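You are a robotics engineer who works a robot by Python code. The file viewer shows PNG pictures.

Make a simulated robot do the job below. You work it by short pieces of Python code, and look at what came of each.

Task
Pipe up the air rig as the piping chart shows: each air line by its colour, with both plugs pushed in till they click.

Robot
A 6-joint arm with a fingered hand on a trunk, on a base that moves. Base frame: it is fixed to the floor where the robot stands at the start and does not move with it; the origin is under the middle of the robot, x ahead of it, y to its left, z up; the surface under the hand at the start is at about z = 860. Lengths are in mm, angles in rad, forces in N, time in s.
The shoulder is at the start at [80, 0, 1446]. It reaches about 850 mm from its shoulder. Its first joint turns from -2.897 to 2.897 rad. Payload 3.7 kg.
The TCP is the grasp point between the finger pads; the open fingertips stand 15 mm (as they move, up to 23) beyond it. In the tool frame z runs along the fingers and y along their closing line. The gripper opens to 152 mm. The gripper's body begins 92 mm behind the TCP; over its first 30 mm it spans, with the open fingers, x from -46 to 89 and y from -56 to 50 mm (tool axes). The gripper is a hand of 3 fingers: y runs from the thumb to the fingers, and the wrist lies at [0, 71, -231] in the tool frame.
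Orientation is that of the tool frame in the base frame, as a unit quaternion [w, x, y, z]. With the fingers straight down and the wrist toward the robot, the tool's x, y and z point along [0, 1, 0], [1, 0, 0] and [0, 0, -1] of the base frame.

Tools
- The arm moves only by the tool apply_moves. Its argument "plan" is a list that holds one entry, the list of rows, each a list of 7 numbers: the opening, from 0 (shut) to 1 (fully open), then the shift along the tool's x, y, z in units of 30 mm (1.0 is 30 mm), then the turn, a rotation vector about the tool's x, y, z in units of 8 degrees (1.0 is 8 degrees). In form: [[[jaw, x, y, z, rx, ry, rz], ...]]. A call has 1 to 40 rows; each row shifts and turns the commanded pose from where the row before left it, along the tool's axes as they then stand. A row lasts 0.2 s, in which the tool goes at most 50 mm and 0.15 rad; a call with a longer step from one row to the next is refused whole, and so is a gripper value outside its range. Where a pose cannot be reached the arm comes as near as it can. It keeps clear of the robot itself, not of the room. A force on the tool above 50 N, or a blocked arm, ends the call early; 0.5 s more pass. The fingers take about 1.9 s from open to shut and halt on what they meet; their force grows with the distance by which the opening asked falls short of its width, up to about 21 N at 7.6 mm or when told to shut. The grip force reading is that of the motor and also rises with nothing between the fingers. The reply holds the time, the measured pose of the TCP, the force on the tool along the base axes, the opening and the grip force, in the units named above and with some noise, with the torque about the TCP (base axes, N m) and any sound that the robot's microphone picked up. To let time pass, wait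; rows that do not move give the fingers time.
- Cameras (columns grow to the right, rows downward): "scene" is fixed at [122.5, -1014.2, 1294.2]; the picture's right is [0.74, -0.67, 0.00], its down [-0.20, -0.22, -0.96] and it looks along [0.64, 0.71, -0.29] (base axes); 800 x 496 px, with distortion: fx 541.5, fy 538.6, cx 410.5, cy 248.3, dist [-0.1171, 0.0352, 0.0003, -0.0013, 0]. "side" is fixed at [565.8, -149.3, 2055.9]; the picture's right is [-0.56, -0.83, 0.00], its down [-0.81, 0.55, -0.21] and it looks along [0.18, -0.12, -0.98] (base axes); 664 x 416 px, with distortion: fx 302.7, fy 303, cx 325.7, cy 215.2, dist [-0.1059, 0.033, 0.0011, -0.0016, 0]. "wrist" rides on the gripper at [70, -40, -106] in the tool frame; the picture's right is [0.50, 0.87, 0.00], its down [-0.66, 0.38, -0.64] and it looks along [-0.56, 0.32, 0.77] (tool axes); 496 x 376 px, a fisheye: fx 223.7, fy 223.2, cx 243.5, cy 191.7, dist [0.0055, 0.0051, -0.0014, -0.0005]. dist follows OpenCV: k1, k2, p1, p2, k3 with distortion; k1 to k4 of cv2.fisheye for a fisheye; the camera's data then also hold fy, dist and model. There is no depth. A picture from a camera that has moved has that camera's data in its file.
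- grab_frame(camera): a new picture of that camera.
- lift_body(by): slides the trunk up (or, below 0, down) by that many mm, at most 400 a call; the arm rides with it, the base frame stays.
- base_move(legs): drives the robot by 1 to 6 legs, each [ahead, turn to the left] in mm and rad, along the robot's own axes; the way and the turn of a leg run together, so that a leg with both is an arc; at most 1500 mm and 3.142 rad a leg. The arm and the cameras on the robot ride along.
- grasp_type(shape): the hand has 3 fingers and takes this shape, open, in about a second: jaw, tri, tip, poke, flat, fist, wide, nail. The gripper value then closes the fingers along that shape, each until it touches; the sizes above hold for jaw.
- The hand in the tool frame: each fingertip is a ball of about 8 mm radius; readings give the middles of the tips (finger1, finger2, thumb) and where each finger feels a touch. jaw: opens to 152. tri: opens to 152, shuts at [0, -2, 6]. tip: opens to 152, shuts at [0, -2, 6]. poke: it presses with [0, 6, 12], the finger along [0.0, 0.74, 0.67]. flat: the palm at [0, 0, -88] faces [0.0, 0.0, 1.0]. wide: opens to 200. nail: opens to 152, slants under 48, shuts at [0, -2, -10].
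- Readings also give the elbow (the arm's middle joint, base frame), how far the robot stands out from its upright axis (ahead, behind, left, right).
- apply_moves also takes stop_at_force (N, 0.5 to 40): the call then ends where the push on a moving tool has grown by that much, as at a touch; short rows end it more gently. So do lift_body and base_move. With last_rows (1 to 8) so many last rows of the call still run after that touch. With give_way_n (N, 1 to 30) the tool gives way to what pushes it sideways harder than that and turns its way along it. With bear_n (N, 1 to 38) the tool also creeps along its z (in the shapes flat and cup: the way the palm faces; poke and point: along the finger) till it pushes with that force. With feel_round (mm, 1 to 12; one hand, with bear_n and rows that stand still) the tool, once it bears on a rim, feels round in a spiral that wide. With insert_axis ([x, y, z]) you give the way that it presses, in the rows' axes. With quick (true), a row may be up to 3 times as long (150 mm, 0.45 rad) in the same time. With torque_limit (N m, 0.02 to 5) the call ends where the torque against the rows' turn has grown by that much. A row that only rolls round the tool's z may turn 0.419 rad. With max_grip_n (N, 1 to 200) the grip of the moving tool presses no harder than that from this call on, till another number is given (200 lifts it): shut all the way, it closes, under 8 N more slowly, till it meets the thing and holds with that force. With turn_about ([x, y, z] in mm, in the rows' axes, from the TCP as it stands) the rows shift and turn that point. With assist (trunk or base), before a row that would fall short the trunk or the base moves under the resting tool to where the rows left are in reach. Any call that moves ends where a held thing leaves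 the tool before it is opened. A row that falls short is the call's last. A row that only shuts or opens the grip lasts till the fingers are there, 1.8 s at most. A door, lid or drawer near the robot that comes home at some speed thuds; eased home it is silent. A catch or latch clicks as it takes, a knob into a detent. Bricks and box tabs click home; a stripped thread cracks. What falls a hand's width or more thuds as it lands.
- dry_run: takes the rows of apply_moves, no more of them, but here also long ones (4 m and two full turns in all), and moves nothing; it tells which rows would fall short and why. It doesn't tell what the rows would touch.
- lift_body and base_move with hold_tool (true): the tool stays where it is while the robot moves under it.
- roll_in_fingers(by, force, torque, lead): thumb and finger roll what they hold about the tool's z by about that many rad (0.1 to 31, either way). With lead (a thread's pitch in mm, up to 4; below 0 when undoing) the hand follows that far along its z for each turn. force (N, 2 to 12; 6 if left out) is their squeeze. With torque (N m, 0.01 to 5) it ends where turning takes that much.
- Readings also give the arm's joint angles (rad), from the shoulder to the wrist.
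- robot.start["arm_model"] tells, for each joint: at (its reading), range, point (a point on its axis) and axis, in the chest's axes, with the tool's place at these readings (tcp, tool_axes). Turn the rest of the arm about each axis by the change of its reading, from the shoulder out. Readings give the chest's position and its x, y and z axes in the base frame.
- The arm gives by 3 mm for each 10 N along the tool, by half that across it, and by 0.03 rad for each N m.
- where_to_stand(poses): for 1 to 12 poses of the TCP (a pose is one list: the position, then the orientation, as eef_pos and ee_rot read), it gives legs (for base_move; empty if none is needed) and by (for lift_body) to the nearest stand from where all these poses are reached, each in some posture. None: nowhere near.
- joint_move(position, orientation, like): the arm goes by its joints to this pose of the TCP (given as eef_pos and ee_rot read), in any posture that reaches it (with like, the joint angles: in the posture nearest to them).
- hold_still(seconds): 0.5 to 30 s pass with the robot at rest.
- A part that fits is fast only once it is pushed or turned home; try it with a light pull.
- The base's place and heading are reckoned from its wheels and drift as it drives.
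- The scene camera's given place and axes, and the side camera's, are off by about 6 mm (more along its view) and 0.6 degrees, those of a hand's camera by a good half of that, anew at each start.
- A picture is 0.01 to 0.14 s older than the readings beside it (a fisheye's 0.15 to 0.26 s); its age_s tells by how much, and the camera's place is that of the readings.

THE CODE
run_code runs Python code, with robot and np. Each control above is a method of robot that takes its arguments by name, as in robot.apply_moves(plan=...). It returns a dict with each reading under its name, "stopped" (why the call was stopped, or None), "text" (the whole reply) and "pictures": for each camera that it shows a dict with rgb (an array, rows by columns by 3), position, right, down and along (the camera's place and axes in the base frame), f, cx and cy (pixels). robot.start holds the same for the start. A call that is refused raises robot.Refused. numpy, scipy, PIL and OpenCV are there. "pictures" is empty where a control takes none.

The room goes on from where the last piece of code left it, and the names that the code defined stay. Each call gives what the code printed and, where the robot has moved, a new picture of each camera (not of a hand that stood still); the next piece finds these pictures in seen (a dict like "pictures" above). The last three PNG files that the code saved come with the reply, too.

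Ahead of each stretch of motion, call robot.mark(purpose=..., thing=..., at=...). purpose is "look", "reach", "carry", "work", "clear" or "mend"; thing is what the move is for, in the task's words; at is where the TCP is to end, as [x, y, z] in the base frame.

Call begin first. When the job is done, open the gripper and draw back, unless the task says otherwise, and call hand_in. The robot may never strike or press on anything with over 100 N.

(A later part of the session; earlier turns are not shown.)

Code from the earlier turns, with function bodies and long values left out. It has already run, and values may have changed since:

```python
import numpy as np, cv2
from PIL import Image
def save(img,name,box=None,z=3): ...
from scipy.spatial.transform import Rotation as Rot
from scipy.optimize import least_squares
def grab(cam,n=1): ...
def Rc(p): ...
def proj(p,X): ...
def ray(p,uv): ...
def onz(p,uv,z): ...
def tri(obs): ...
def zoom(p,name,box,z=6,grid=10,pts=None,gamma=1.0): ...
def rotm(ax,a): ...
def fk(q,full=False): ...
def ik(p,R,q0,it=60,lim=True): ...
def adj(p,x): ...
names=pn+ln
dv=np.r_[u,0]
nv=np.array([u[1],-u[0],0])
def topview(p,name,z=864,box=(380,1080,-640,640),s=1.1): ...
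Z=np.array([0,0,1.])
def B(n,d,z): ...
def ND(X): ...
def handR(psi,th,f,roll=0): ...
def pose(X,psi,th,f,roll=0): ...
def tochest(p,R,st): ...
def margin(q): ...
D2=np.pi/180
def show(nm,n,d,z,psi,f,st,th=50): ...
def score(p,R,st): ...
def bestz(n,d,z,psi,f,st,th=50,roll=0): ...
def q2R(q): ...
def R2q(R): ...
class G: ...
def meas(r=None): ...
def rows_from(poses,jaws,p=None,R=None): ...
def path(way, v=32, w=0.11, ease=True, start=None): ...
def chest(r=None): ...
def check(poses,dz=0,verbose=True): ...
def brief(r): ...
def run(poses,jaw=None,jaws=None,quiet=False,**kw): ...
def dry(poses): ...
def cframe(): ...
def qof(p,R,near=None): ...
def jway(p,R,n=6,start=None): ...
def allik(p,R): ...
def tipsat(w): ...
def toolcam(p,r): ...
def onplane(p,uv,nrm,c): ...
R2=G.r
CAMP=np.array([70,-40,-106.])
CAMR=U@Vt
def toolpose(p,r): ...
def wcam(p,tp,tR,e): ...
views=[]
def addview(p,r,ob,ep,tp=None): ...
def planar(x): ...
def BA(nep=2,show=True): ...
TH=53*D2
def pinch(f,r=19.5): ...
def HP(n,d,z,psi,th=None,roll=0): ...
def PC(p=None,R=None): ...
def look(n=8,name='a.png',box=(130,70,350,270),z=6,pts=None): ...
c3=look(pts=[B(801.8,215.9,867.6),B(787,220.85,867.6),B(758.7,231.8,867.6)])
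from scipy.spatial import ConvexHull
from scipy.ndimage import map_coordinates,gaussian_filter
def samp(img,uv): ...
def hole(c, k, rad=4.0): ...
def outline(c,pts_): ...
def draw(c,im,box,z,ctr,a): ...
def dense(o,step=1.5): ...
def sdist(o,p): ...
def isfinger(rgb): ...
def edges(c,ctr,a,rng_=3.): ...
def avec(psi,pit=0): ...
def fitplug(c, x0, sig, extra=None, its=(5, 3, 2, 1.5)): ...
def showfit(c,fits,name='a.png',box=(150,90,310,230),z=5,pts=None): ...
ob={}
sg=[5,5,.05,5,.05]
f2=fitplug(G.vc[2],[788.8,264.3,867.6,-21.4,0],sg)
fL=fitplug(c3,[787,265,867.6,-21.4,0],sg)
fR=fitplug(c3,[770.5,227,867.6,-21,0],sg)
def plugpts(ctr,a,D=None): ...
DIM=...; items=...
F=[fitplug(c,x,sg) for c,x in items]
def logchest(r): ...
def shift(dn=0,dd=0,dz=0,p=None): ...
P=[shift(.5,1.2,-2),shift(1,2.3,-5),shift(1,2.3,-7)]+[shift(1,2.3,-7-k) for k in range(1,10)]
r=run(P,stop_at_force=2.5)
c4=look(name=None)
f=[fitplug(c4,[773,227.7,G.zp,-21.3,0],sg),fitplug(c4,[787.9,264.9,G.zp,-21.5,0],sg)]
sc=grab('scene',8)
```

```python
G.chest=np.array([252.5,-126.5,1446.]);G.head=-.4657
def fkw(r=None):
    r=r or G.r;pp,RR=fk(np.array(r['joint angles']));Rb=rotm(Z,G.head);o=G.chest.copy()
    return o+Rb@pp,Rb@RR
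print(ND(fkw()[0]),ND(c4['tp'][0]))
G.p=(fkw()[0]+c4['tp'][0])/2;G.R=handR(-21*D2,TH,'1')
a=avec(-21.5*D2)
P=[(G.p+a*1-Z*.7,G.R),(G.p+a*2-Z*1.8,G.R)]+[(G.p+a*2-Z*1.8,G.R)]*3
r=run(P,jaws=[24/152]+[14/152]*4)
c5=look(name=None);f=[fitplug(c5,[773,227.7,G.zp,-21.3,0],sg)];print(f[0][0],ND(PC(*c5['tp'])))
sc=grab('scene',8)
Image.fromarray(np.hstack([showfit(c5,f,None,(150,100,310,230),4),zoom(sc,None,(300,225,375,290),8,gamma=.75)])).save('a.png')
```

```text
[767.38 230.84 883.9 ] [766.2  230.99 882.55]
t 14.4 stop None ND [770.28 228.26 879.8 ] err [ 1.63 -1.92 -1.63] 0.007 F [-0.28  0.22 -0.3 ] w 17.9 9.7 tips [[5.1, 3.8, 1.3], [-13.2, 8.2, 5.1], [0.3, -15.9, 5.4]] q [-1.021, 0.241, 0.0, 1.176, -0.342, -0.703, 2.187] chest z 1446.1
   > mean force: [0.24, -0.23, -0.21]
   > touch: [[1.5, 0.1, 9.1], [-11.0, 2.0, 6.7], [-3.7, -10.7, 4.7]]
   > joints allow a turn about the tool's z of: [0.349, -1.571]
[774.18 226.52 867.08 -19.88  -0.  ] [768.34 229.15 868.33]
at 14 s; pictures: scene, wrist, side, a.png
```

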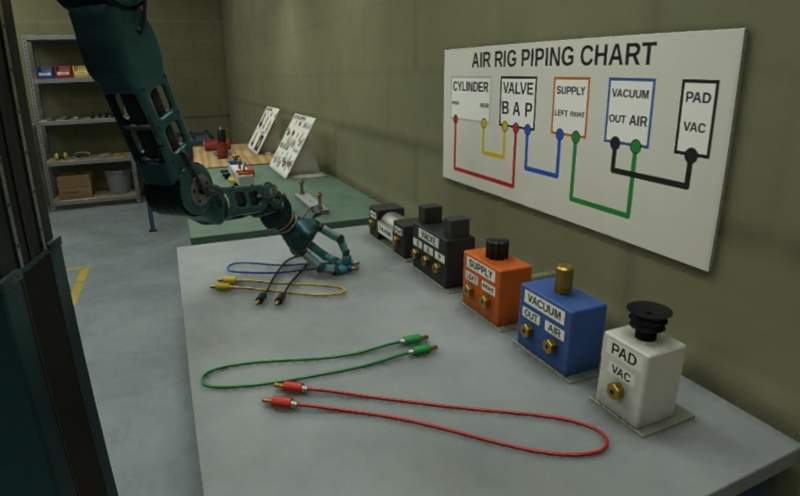

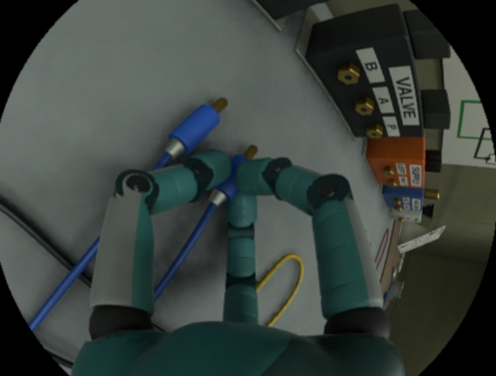

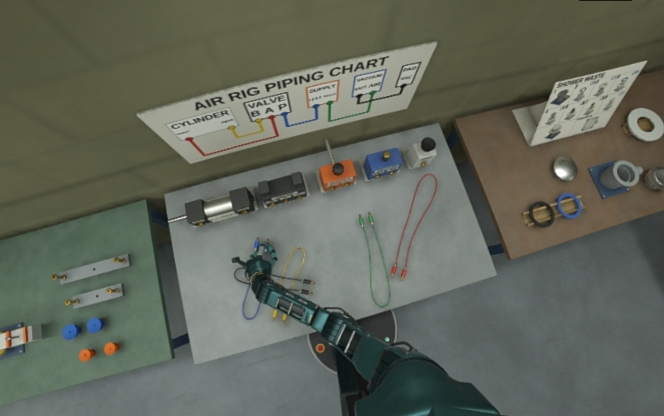

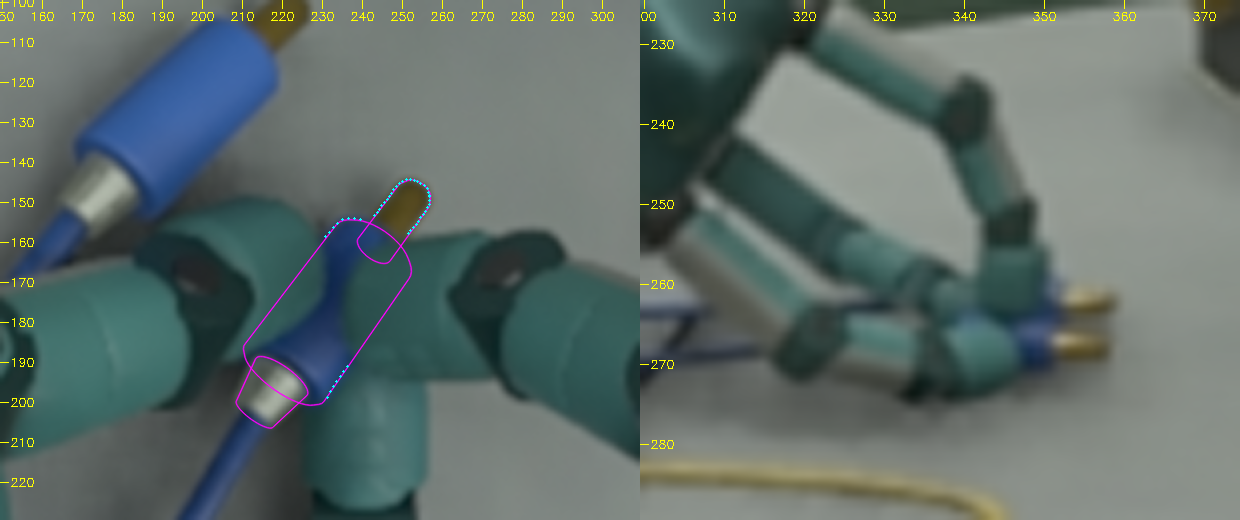

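```python
G.p=(fkw()[0]+c5['tp'][0])/2
robot.mark(purpose='carry',thing='blue air line plug',at=list(map(float,HP(870,-82,904,0)[0])))
P=[(G.p,G.R)]*2+path([(G.p+Z*18+a*2,G.R),(G.p+Z*40+a*14,G.R)],v=14)
r=run(P,jaw=9)
def inhand(c,x0=None,sig=(4,4,4,6,10),its=(5,3,2,1.5)):
    # plug pose in the frame of the hand (as if the hand stood level at heading 0 with the pinch at the origin)
    cc=wcam(c['raw'],*HP(0,0,0,0),G.we);x0=G.ih if x0 is None else x0
    Rl=HP(0,0,0,0);tch=None
    for l in c['rd']['text'].split('\n'):
        if l.startswith('touch'):tch=l
    tp=np.array(c['rd']['fingertips']);mid=ND(Rl[0]+Rl[1]@(tp[1]+tp[2])/2)
    def extra(y):
        a=ND(avec(y[3]*D2,y[4]*D2));v=y[:3]+a*(mid[0]-y[0])/a[0]
        return [(v[1]-mid[1])/.5]
    f=fitplug(cc,x0,np.array(sig),extra,its);a=ND(avec(f[0][3]*D2,f[0][4]*D2))
    print('in hand',f[0],'+-',f[2],'tip',f[0][:3]+a*(DIM[1]/2+DIM[2]),'mid',mid)
    return cc,f
G.ih=[6.3,-.3,-1.2,0,0]
cc,f=inhand(c5);G.ih=f[0]
c6=look(name=None);cc,f=inhand(c6)
sc=grab('scene',8);u=proj(G.SC,PC())[0].astype(int)
Image.fromarray(np.hstack([showfit(cc,[f],None,(170,110,300,214),5),zoom(sc,None,(u[0]-40,u[1]-40,u[0]+35,u[1]+25),8,gamma=.75)])).save('a.png')
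```

```text
t 16.5 stop None ND [783.2  222.95 920.  ] err [ 1.17 -0.53 -0.31] 0.005 F [-0.19 -0.06 -0.2 ] w 15.4 17.8 tips [[-0.6, -0.4, -1.4], [-10.8, 5.9, 4.6], [0.4, -13.3, 4.3]] q [-0.984, 0.23, 0.0, 1.344, -0.267, -0.84, 2.072] chest z 1446.1
   > touch: [-, [-10.1, 0.8, 9.4], [-3.7, -10.8, 8.1]]
   > joints allow a turn about the tool's z of: [0.524, -2.094]
in hand [ 6.26  0.12 -0.53  0.57 -1.13] +- [0.58 0.43 0.65 0.84 1.26] tip [36.31  0.41 -1.13] mid [0.75 0.11 2.24]
in hand [4.16 0.57 2.59 0.87 5.43] +- [0.96 0.5  2.08 3.43 6.45] tip [34.08  1.02  5.43] mid [0.81 0.6  3.65]
at 17 s; pictures: scene, wrist, side, a.png
```

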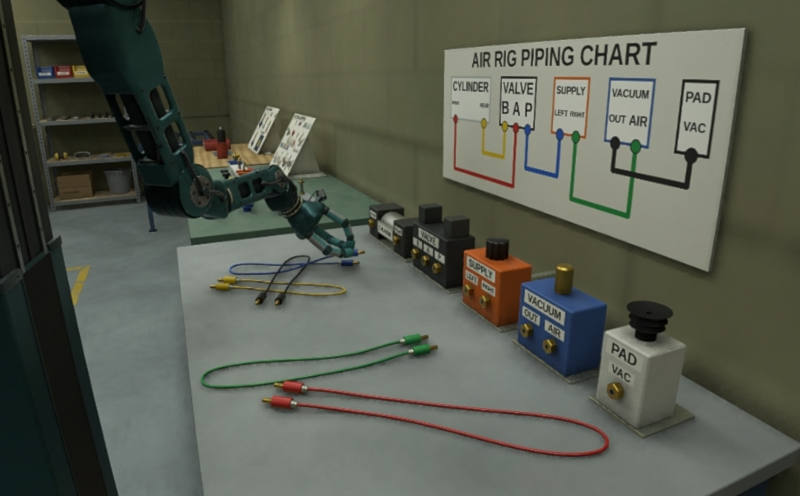

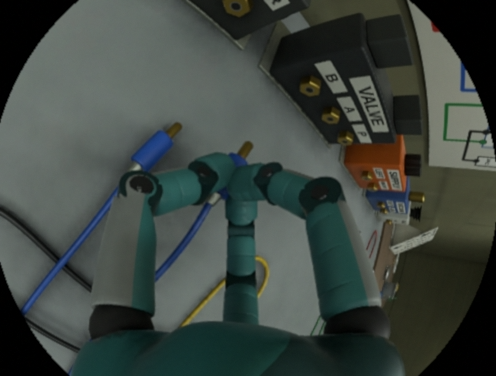

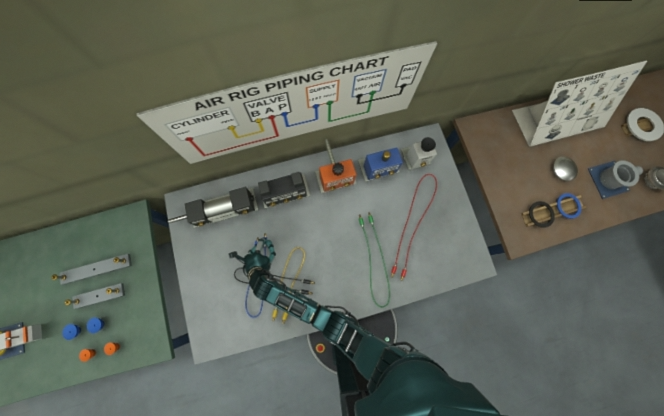

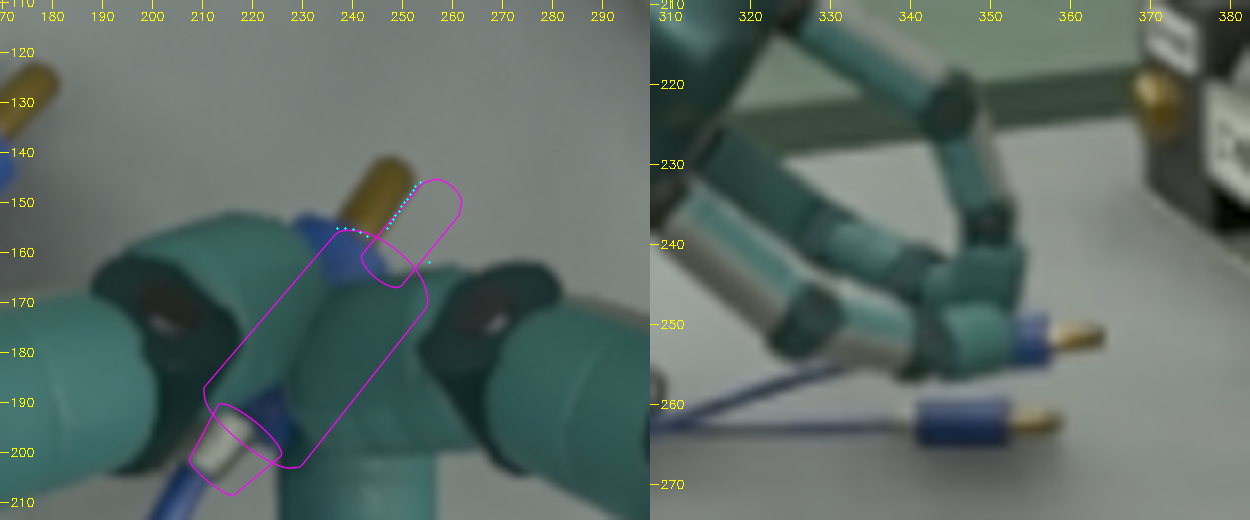

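```python
cc,f=inhand(c6,[6.5,.6,-3,0,0],its=(3,2,1.5));G.ih=f[0]
def w_of(x,tp):
    # in-hand pose -> world centre and axis
    p0,R0=HP(0,0,0,0);M=tp[1]@R0.T
    return tp[0]+M@(B(*x[:3])-p0),M@avec(x[3]*D2,x[4]*D2)
def scam(n=8):
    s=grab('scene',n);c=dict(G.SC);c['rgbf']=s['rgbf'];c['rgb']=s['rgb'];return c
s6=scam();ctr,ax=w_of(f[0],c6['tp']);u=proj(G.SC,ctr)[0].astype(int);box=np.array([u[0]-22,u[1]-14,u[0]+23,u[1]+20])
im=zoom(s6,None,box,15,gamma=.75);draw(s6,im,box,15,ctr,ax);draw(s6,im,box,15,B(787.9,264.9,G.zp),avec(-21.5*D2))
Image.fromarray(np.hstack([showfit(cc,[f],None,(190,125,275,210),6),im])).save('a.png')
```

```text
in hand [ 6.17  1.27 -4.45  6.2   3.64] +- [0.5  0.39 0.65 0.84 1.28] tip [36.    4.51 -2.54] mid [0.81 0.6  3.65]
at 17 s; pictures: a.png
```

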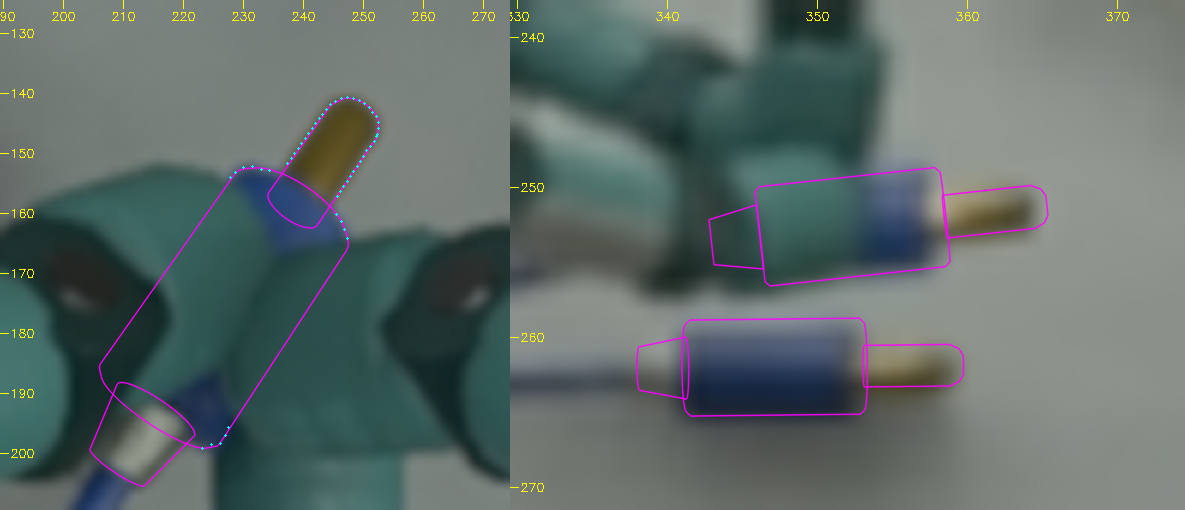

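```python
LT=DIM[1]/2+DIM[2]
def frame(a):
    e=np.cross(Z,a);e/=np.linalg.norm(e);return np.array([a,e,np.cross(a,e)]).T
def aim(tip,x=None,psi=None,pit=0,roll=0):
    # tool pose that puts the held plug's pin tip at `tip`, pointing along psi
    x=G.ih if x is None else x;p0,R0=HP(0,0,0,0);ah=avec(x[3]*D2,x[4]*D2);th=B(*x[:3])+ah*LT
    aw=avec(G.psi if psi is None else psi*D2,pit*D2);M=rotm(aw,roll*D2)@frame(aw)@frame(ah).T
    return tip+M@(p0-th),M@R0
AX=lambda:avec(G.psi)
port='LEFT';Xp=G.X[port]
e=aim(Xp-AX()*14)
P=path([aim(B(835,140,922),psi=-22),aim(B(865,-30,920),psi=-8),aim(Xp-AX()*32+Z*2),e],v=28);check(P)
robot.mark(purpose='carry',thing='blue air line plug',at=list(map(float,e[0])))
r=run(P)
c7=look(name=None);cc,f=inhand(c7,its=(3,2,1.5))
print(hole(c7,port,6))
def view(c,cc,f,port=None,box=(190,95,310,215)):
    s=scam();ctr,ax=w_of(f[0],c['tp']);u=proj(G.SC,ctr+ax*15)[0].astype(int);b=np.array([u[0]-36,u[1]-28,u[0]+24,u[1]+22])
    im=zoom(s,None,b,12,gamma=.7,pts=proj(s,[ctr+ax*LT]+([G.X[port]] if port else [])))
    a=showfit(cc,[f],None,box,5)
    if port:
        for uv in proj(c,G.X[port]):cv2.drawMarker(a,tuple(((uv-box[:2]+.5)*5).astype(int)),(255,255,0),cv2.MARKER_CROSS,9,1)
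    Image.fromarray(np.hstack([a,im])).save('a.png');return s
s7=view(c7,cc,f,port)
```

```text
rows 15 min margin 0.68 min elbow z 1106.0 max dq 0.19 end [   0.06    0.18    1.45    0.66   -1.3     0.6     0.7  1117.05]
t 20.0 stop None ND [868.31 -82.68 920.6 ] err [-0.25  0.94  0.3 ] 0.008 F [0.29 0.73 0.6 ] w 15.6 18.3 tips [[-0.6, -0.4, -1.4], [-10.8, 5.9, 4.6], [0.4, -13.3, 4.3]] q [0.058, 0.182, 0.0, 1.452, 0.649, -1.3, 0.606] chest z 1446.1
   > touch: [-, [-9.9, 0.7, 9.3], [-3.8, -10.6, 10.0]]
   > joints allow a turn about the tool's z of: [1.745, -4.014]
in hand [ 6.45  1.21 -5.2   5.49  9.62] +- [0.48 0.39 0.67 1.15 1.91] tip [35.95  4.05 -0.17] mid [0.81 0.6  3.65]
(array([262.61, 132.28]), (np.float64(-2.25), np.float64(1.25)), np.float32(140.99458))
at 20 s; pictures: scene, wrist, side, a.png
```

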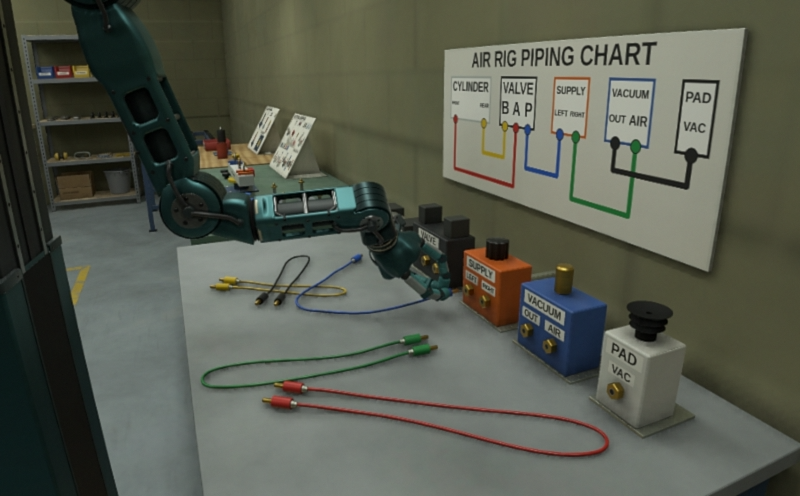

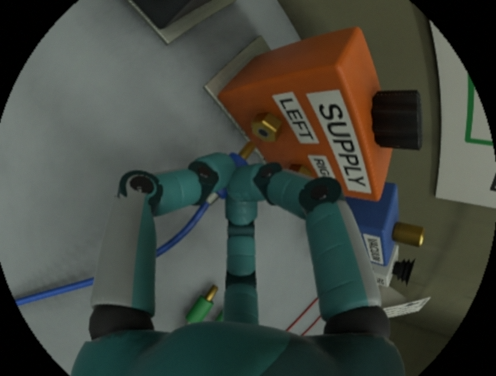

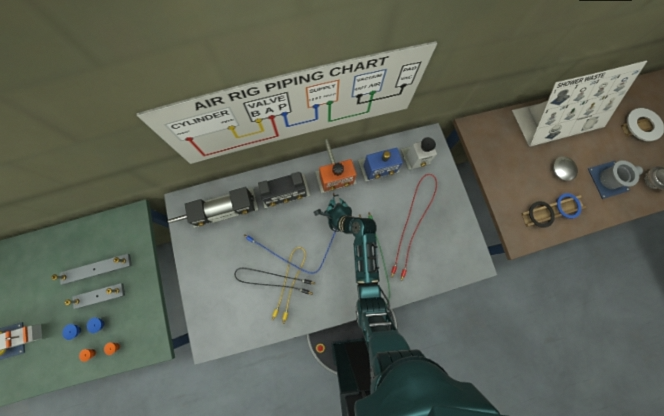

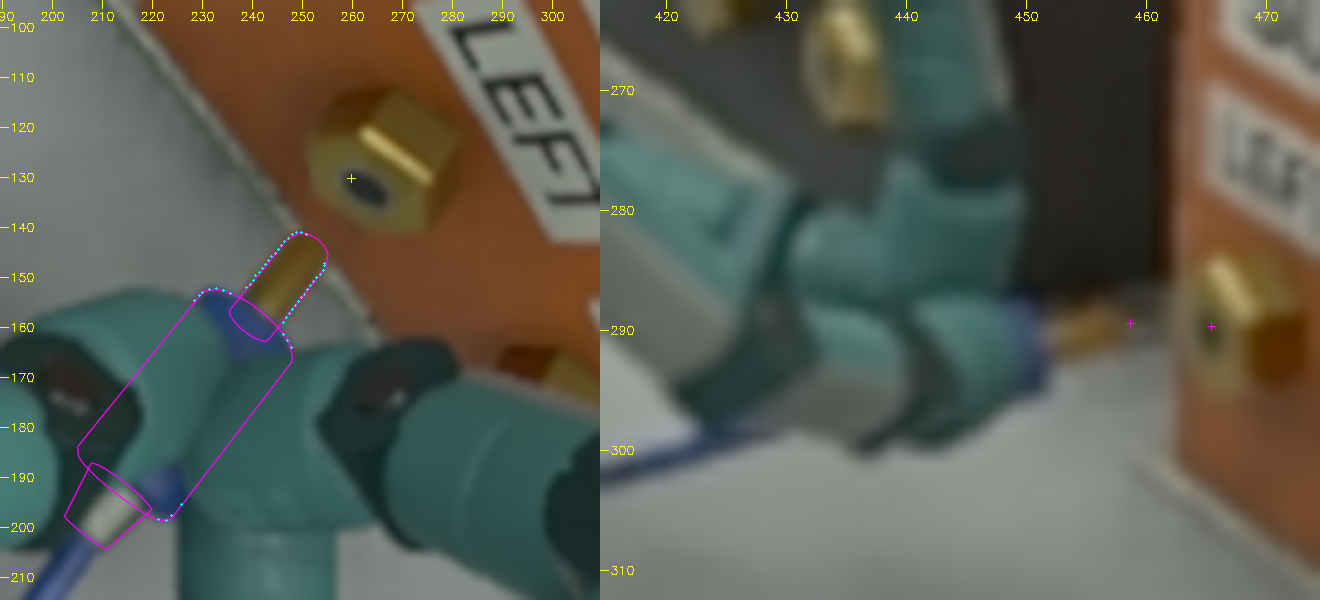

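```python
G.ih=f[0]
def fused(c):
    a=fkw(c['rd']);b=c['tp'];return (a[0]+b[0])/2,Rot.from_matrix([a[1],b[1]]).mean().as_matrix()
uv,_,_=hole(c7,'LEFT',6)
addview(c7['raw'],G.r,{'LEFT':(*uv,.3)},1,fused(c7))
ob={}
for k in('REAR','B','A','P'):
    uv,o,s=hole(c6,k,5);print(k,o,s);ob[k]=(*uv,.3)
addview(c6['raw'],c6['rd'],ob,1,fused(c6))
views[2]['t']=fused(dict(rd=R2,tp=views[2]['t']));views[3]['t']=fused(c3)
for j,x in((2,F[0][0]),(3,F[1][0])):views[j]['ob']['blueL']=(*proj(items[j-2][0],B(*x[:3]))[0],.3)
views[3]['ob']['blueR']=(*proj(items[2][0],B(*F[2][0][:3]))[0],.3)
views[0]['ob']['yR']=(*proj(items[3][0],B(*F[3][0][:3]))[0],.4);views[0]['ob']['yL']=(*proj(items[4][0],B(*F[4][0][:3]))[0],.4)
BA()
for k in names[:10]:print(k,ND(G.X[k]),G.sdX[k])
def rel(c,port,x):
    # pin tip minus hole, from the one hand picture; the hole is taken on its known height and face plane
    tp=fused(c);cw=wcam(c['raw'],*tp,G.we);uv,o,s=hole(cw,port,6);X=G.X[port];d=ray(cw,uv)
    ctr,ax=w_of(x,tp);tip=ctr+ax*LT
    Xz=onz(cw,uv,X[2]);Xn=onplane(cw,uv,AX(),X@AX());Xc=cw['position']+d*((X-cw['position'])@d)
    print('hole score',round(s),'tip',ND(tip),'axis yaw,pitch',np.round([np.degrees(np.arctan2(ax@dv,ax@nv)-G.psi),np.degrees(np.arcsin(ax[2]))],1),'| tip-hole: map',ND(tip-X),'z',ND(tip-Xz),'n',ND(tip-Xn),'near',ND(tip-Xc))
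    return tip,ax,(Xz+Xc)/2,tp
cc,f=inhand(c7,its=(2,1.5));G.ih=f[0]
tip,ax,Xh,tp=rel(c7,'LEFT',G.ih);print(ND(G.p),ND(tp[0]),Rot.from_matrix(tp[1]@G.R.T).as_rotvec())
```

```text
REAR (np.float64(-0.5), np.float64(0.75)) 171.9622
B (np.float64(-0.25), np.float64(1.0)) 132.15611
A (np.float64(-0.5), np.float64(1.0)) 92.9277
P (np.float64(-0.5), np.float64(1.25)) 63.428364
cost 20.95392703998801 wrist [ 3.14 -0.18  0.45 -0.11 -0.21 -0.08] +- [1.33 0.77 1.63 0.13 0.15 0.12] z [867.12 904.33] [1.03 1.17] odo [-3.51  5.74  0.33]
0 [ 0.18  0.38 -0.25  0.    0.02  0.06] 1.02
1 [-0.14 -0.15 -0.13 -0.1   0.04 -0.06] 0.48
2 [-0.68  0.17  0.22  0.02 -0.01 -0.01] 0.18
3 [ 0.5  -0.5   1.3  -0.01 -0.04 -0.02] 0.23
4 [ 0.12  0.34 -0.24  0.    0.    0.01] 0.04
5 [ 0.05 -0.06 -0.47  0.05  0.01  0.  ] 0.12
FRONT [914.01 454.01 904.35] [1.89 1.69 1.18]
REAR [915.07 274.41 904.27] [1.63 1.21 1.18]
B [915.84 158.84 904.31] [1.47 1.27 1.18]
A [916.22 104.   904.37] [1.43 1.34 1.18]
P [916.56  49.07 904.35] [1.41 1.43 1.18]
LEFT [917.34 -85.15 904.35] [1.53 1.3  1.18]
RIGHT [ 917.73 -144.08  904.32] [1.62 1.69 1.18]
OUT [ 918.59 -274.04  904.31] [1.81 1.84 1.18]
AIR [ 918.96 -334.42  904.31] [1.92 1.92 1.18]
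VAC [ 919.85 -474.86  904.33] [2.2  2.17 1.18]
in hand [ 6.53  1.18 -5.41  5.42  9.88] +- [0.48 0.39 0.67 1.18 1.96] tip [36.01  3.97 -0.25] mid [0.81 0.6  3.65]
hole score 141 tip [902.43 -82.1  906.82] axis yaw,pitch [-0.8  6.3] | tip-hole: map [-14.9    3.05   2.47] z [-15.1    3.72   2.47] n [-14.91   3.55   2.22] near [-14.87   3.52   2.17]
[868.56 -83.62 920.3 ] [868.08 -82.38 920.66] [-0.01  0.   -0.  ]
at 20 s; pictures: none, as the robot has not moved
```

```python
def tocmd(e,tp):
    # turn a wanted true pose into a command, given the true pose tp at the present command
    return G.p+e[0]-tp[0],e[1]@tp[1].T@G.R
robot.mark(purpose='work',thing='blue air line plug',at=list(map(float,aim(Xh+AX()*16)[0])))
P=path([tocmd(aim(Xh-AX()*5,pit=1),tp)],v=5,w=.04,ease=False)
P+=[tocmd(aim(Xh+AX()*s,pit=1),tp) for s in np.arange(-3.5,14,1.5)]
r=run(P,stop_at_force=4)
c8=look(name=None)
tp8=fused(c8);ctr,ax=w_of(G.ih,tp8);print('tip-hole if unshifted',ND(ctr+ax*LT-Xh))
s8=view(c8,wcam(c8['raw'],*HP(0,0,0,0),G.we),(G.ih,[np.zeros((0,2))]*2,0),port)
```

```text
t 22.6 stop stopped in row 10: the force on the tool changed by as much as was asked; the commanded pose now lies on the row's line, as far along as the tool got ND [885.44 -88.92 921.2 ] err [-12.54  -1.18   0.12] 0.008 F [0.35 0.22 0.2 ] w 15.6 18.5 tips [[-0.6, -0.4, -1.4], [-10.8, 5.9, 4.6], [0.4, -13.3, 4.3]] q [0.059, 0.293, 0.0, 1.346, 0.63, -1.391, 0.66] chest z 1446.1
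   > touch: [-, [-9.7, 0.9, 10.8], [-4.8, -11.3, 9.7]]
   > joints allow a turn about the tool's z of: [1.92, -4.014]
   > stopped in row 10: the force on the tool changed by as much as was asked; the commanded pose now lies on the row's line, as far along as the tool got
tip-hole if unshifted [ 0.12 -0.42 -0.95]
at 23 s; pictures: scene, wrist, side, a.png
```

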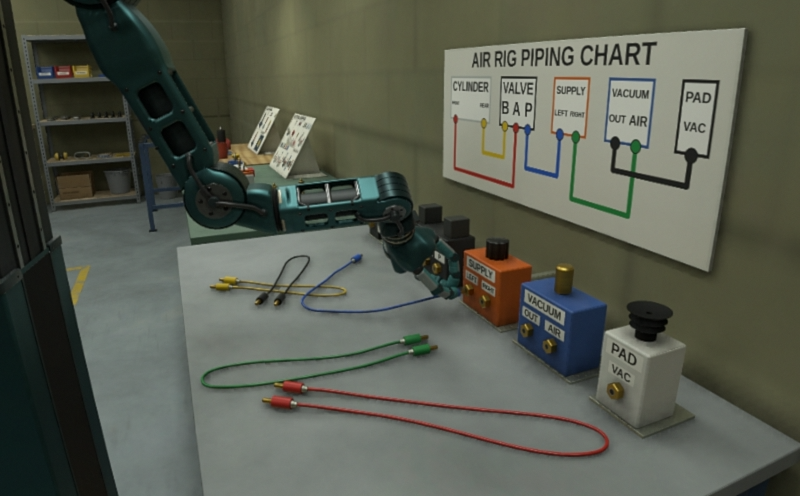

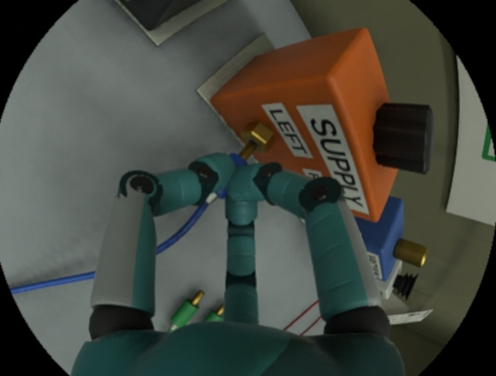

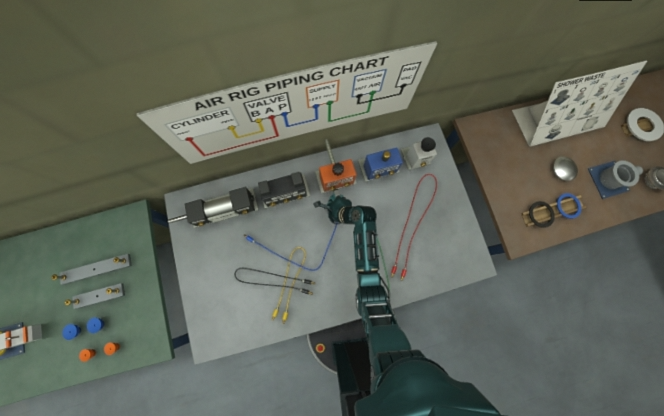

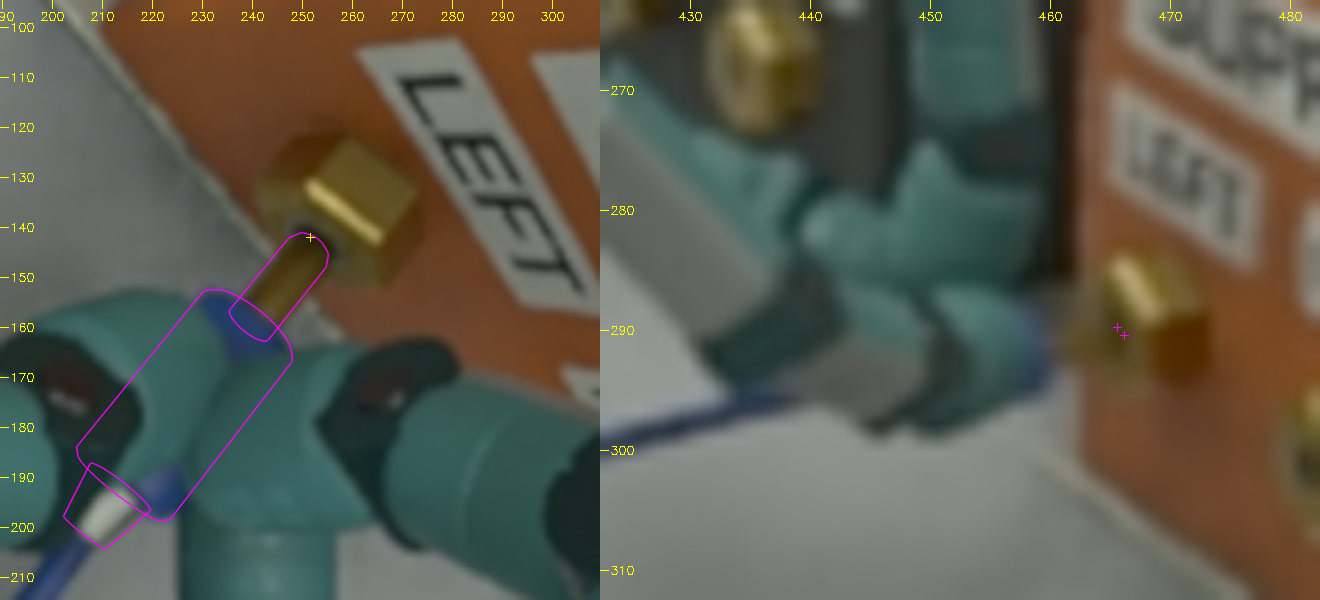

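```python
G.p,G.R=tp8[0],P[-1][1]
P=[(G.p+AX()*s,G.R) for s in np.arange(1,8.1,1)]
r=run(P,stop_at_force=10)
def after(port,Xh):
    c=look(name=None);tp=fused(c);ctr,ax=w_of(G.ih,tp);print('tip-hole if unshifted',ND(ctr+ax*LT-Xh),'torque',ND(np.array(G.r['wrist_torque'])))
    view(c,wcam(c['raw'],*HP(0,0,0,0),G.we),(G.ih,[np.zeros((0,2))]*2,0),port);return c
c9=after(port,Xh)
```

```text
t 24.1 stop stopped in row 6: the held thing left the tool; the commanded pose is now the measured one ND [889.07 -88.46 921.4 ] err [-3.63 -1.55  0.74] 0.007 F [ 0.19  0.7  -0.1 ] w 12.9 18.4 tips [[4.2, 2.1, 2.0], [-8.7, 4.6, 2.8], [-0.5, -9.7, 3.6]] q [0.061, 0.304, 0.0, 1.333, 0.63, -1.384, 0.653] chest z 1446.1
   > joints allow a turn about the tool's z of: [1.92, -4.014]
   > stopped in row 6: the held thing left the tool; the commanded pose is now the measured one
tip-hole if unshifted [ 4.28 -1.67  0.4 ] torque [-0.02 -0.01  0.  ]
at 24 s; pictures: scene, wrist, side, a.png
```

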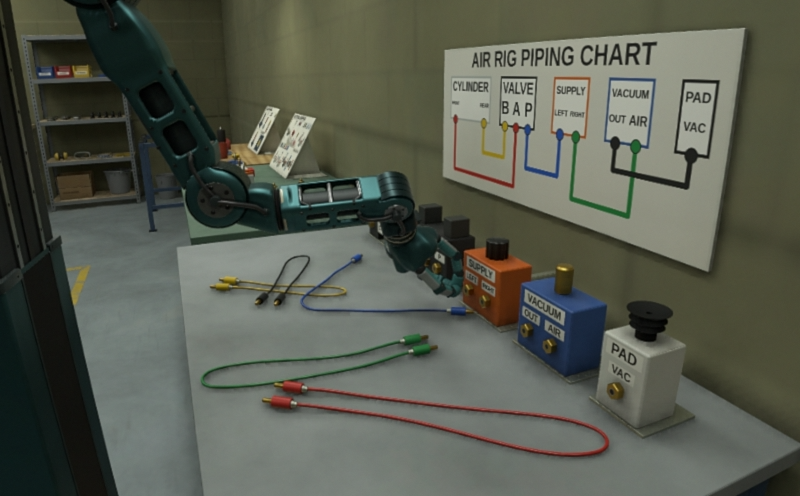

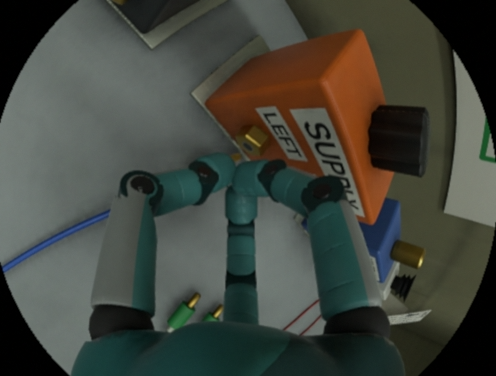

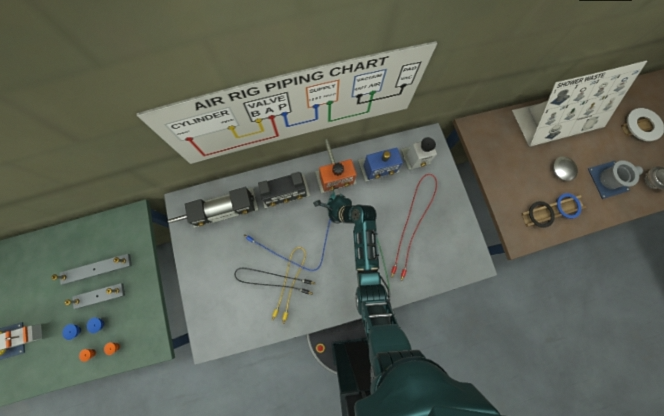

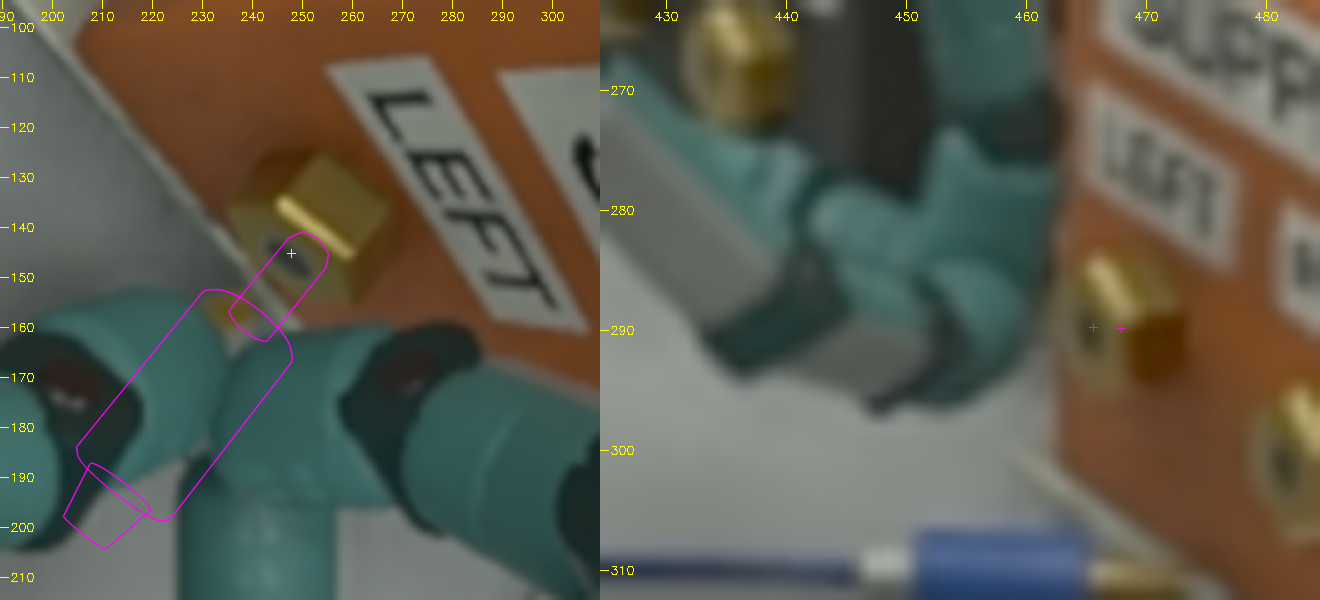

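```python
ims=[]
for s,c in((s7,c7),(s8,c8)):
    s=dict(G.SC,rgbf=s['rgbf'],rgb=s['rgb']);tp=fused(c);ctr,ax=w_of(G.ih,tp);box=np.array([444,279,476,301])
    im=zoom(s,None,box,20,gamma=.6,grid=5);im2=im.copy();draw(s,im2,box,20,ctr,ax)
    t=np.linspace(0,6.3,30)
    for rr in(3.3,):cv2.polylines(im2,[((proj(s,G.X['LEFT']+rr*(np.outer(np.cos(t),dv)+np.outer(np.sin(t),Z)))-box[:2]+.5)*20).astype(np.int32)],True,(255,255,0),1)
    ims.append(np.vstack([im,im2]))
Image.fromarray(np.hstack(ims)).save('a.png')
Image.fromarray(np.hstack([zoom(c,None,(230,110,285,165),9,gamma=.55,grid=5) for c in(c7,c8,c9)])).save('b.png')
s9=scam();zoom(s9,'c.png',(400,270,520,335),9,gamma=.7)
print(G.r['text'])
```

```text
t: 24.1
eef_pos: [816.4, -363.0, 921.4]
ee_rot: [0.174, 0.925, 0.054, 0.334]
force: [0.4, 0.6, -0.1]
wrist_torque: [-0.02, 0.0, 0.0]
grip_width: 12.9
grip_force: 18.4
shape: jaw
fingertips: [[4.2, 2.1, 2.0], [-8.7, 4.6, 2.8], [-0.5, -9.7, 3.6]]
joint angles: [0.061, 0.304, 0.0, 1.333, 0.63, -1.384, 0.653]
elbow: [441.7, -229.7, 1131.2]
joints allow a turn about the tool's z of: [1.92, -4.014]
trunk travel left (down, up): [-806.0, 34.0]
robot x, y, heading: [253.0, -123.9, -0.465]
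stands out: [631.0, 268.0, 304.0, 304.0]
chest position: [252.2, -126.9, 1446.1]
chest axes: [[0.8933, -0.4494, 0.0003], [0.4494, 0.8933, 0.0], [-0.0002, 0.0001, 1.0]]
stopped in row 6: the held thing left the tool; the commanded pose is now the measured one
at 24 s; pictures: a.png, b.png, c.png
```

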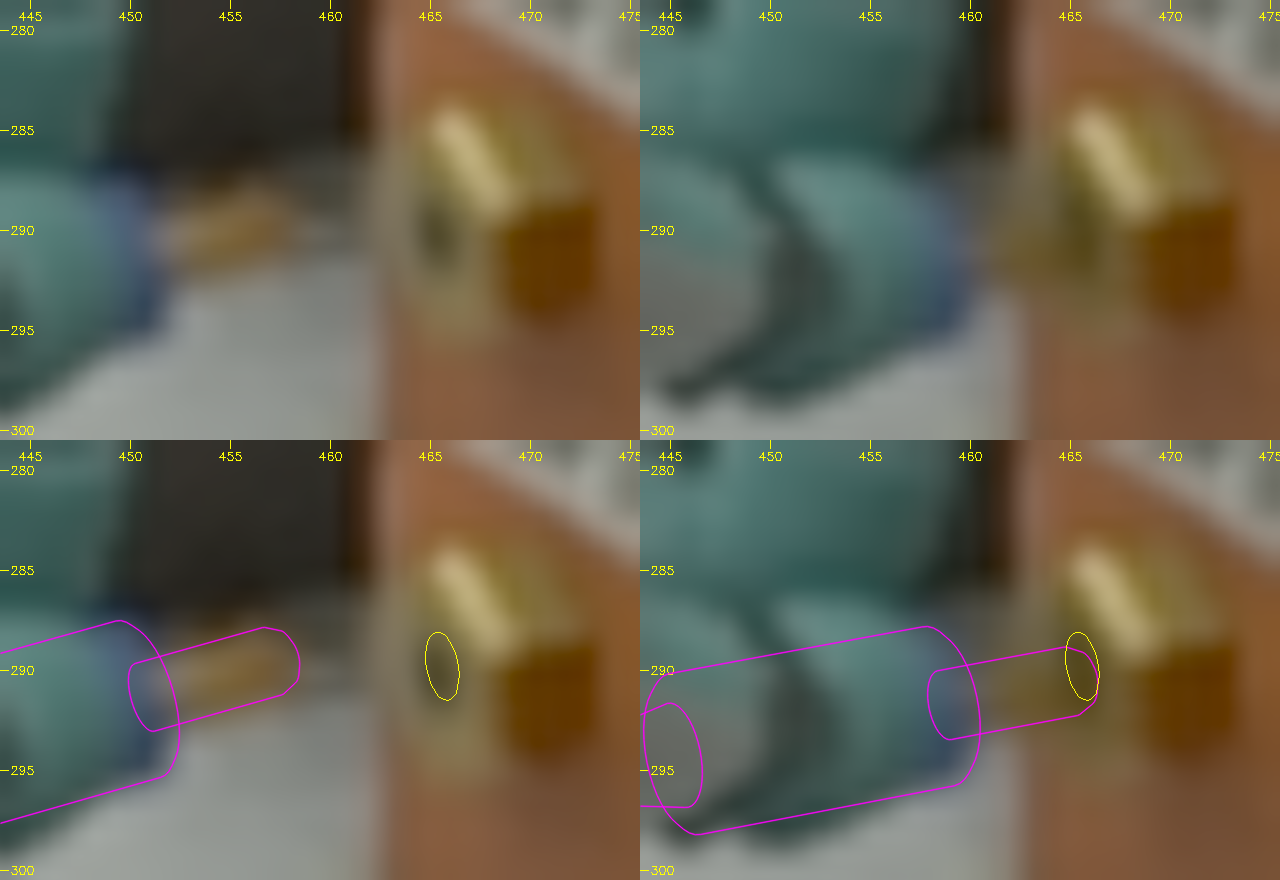

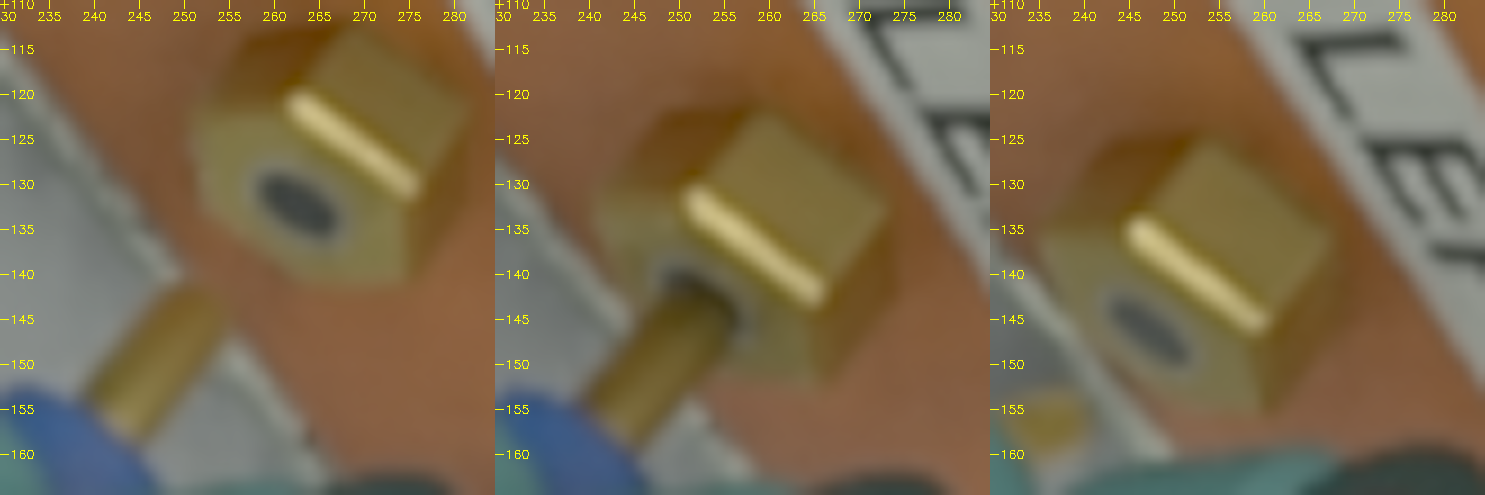

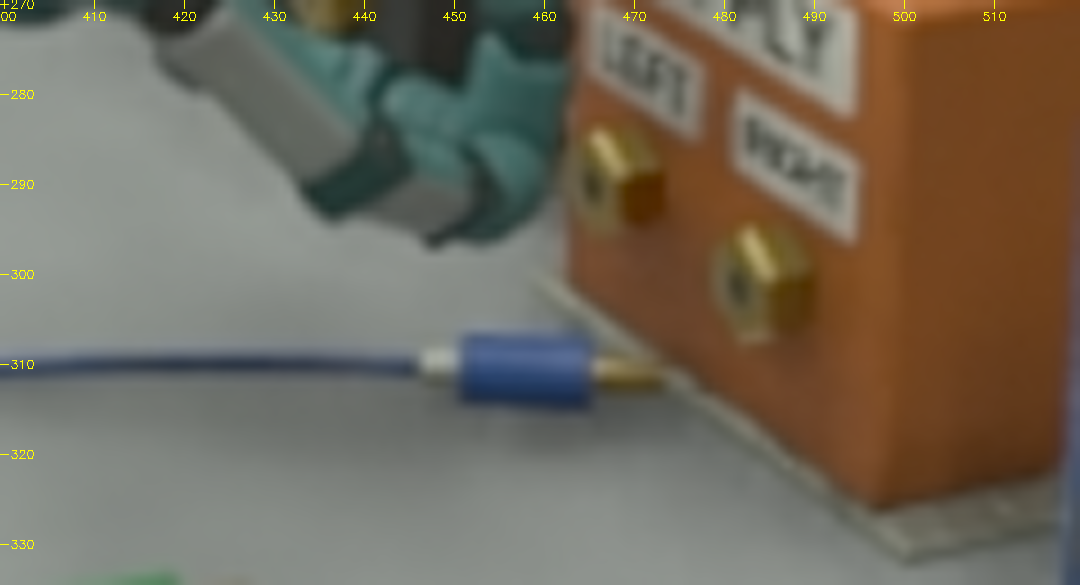

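```python
x=[*ND(onz(s9,(457.8,310.6),G.zp))];a0=ND(onz(s9,(446,309.8),G.zp));a1=ND(onz(s9,(473.3,311.8),G.zp));ps=np.degrees(np.arctan2(a1[1]-a0[1],a1[0]-a0[0]));print(x,a0,a1,ps)
fs=fitplug(s9,[*x,ps,0],[6,6,.05,8,.05],its=(2,1.5));print(fs[0],fs[2])
xp=fs[0];G.p,G.R=fused(c9)
def over(xp,z,th,back=6.,lat=0):
    a=ND(avec(xp[3]*D2));return HP(xp[0]-a[0]*back-a[1]*lat,xp[1]-a[1]*back+a[0]*lat,z,xp[3],th)
P=path([shift(-10,-2,-1),over(xp,884,42,8)],v=12,w=.06);check(P)
robot.mark(purpose='mend',thing='blue air line plug',at=list(map(float,P[-1][0])))
r=run(P,jaws=[12/152,20/152]+[34/152]*(len(P)-2))
def locate(xp,show=True,extra=[]):
    c=look(name=None);tp=fused(c);cw=wcam(c['raw'],*tp,G.we);cw.update(tp=c['tp'],raw=c['raw'],rd=c['rd'])
    best=None
    for dn,dd in((0,0),(2.5,0),(-2.5,0),(0,2.5),(0,-2.5)):
        f=fitplug(cw,[xp[0]+dn,xp[1]+dd,G.zp,xp[3],0],sg,its=(4,2,1.5))
        b,p,_=plugpts(B(*f[0][:3]),avec(f[0][3]*D2));n=(np.abs(sdist(outline(cw,b),f[1][0]))<.5).sum()+(np.abs(sdist(outline(cw,p),f[1][1]))<.5).sum()
        if best is None or n>best[0]:best=(n,f)
    f=best[1];a=avec(f[0][3]*D2);v=B(*f[0][:3])-PC(*tp)
    print('plug',f[0],'inliers',best[0],'from pinch: ahead %.1f left %.1f up %.1f'%(v@a,v@np.cross(Z,a),v[2]))
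    if show:showfit(cw,[f],box=(160,100,310,230),z=4)
    return f[0],tp,cw
xp,tp,c10=locate(xp)
```

```text
[np.float64(897.743351413226), np.float64(-92.22804199708503), np.float64(867.1172873782124)] [878.79 -79.75 867.12] [ 922.12 -109.15  867.12] -34.16112640626902
[896.02 -93.06 867.12 -37.59  -0.  ] [0.77 0.85 0.05 3.39 0.05]
rows 13 min margin 0.61 min elbow z 1123.0 max dq 0.08 end [  -0.13    0.3     1.25    0.35   -0.97    1.34    1.04 1130.32]
t 27.1 stop None ND [893.46 -91.54 896.2 ] err [ 1.23 -1.38  1.22] 0.006 F [ 0.19 -0.25 -0.5 ] w 33.6 0.0 tips [[20.2, 12.1, 6.2], [-21.8, 11.9, 6.7], [-0.3, -26.2, 6.2]] q [-0.129, 0.304, 0.0, 1.25, 0.346, -0.969, 1.351] chest z 1446.1
   > joints allow a turn about the tool's z of: [0.873, -4.887]
plug [899.4  -93.71 867.12 -31.25  -0.  ] inliers 50 from pinch: ahead 9.8 left -0.3 up -18.0
at 27 s; pictures: scene, wrist, side, a.png
```

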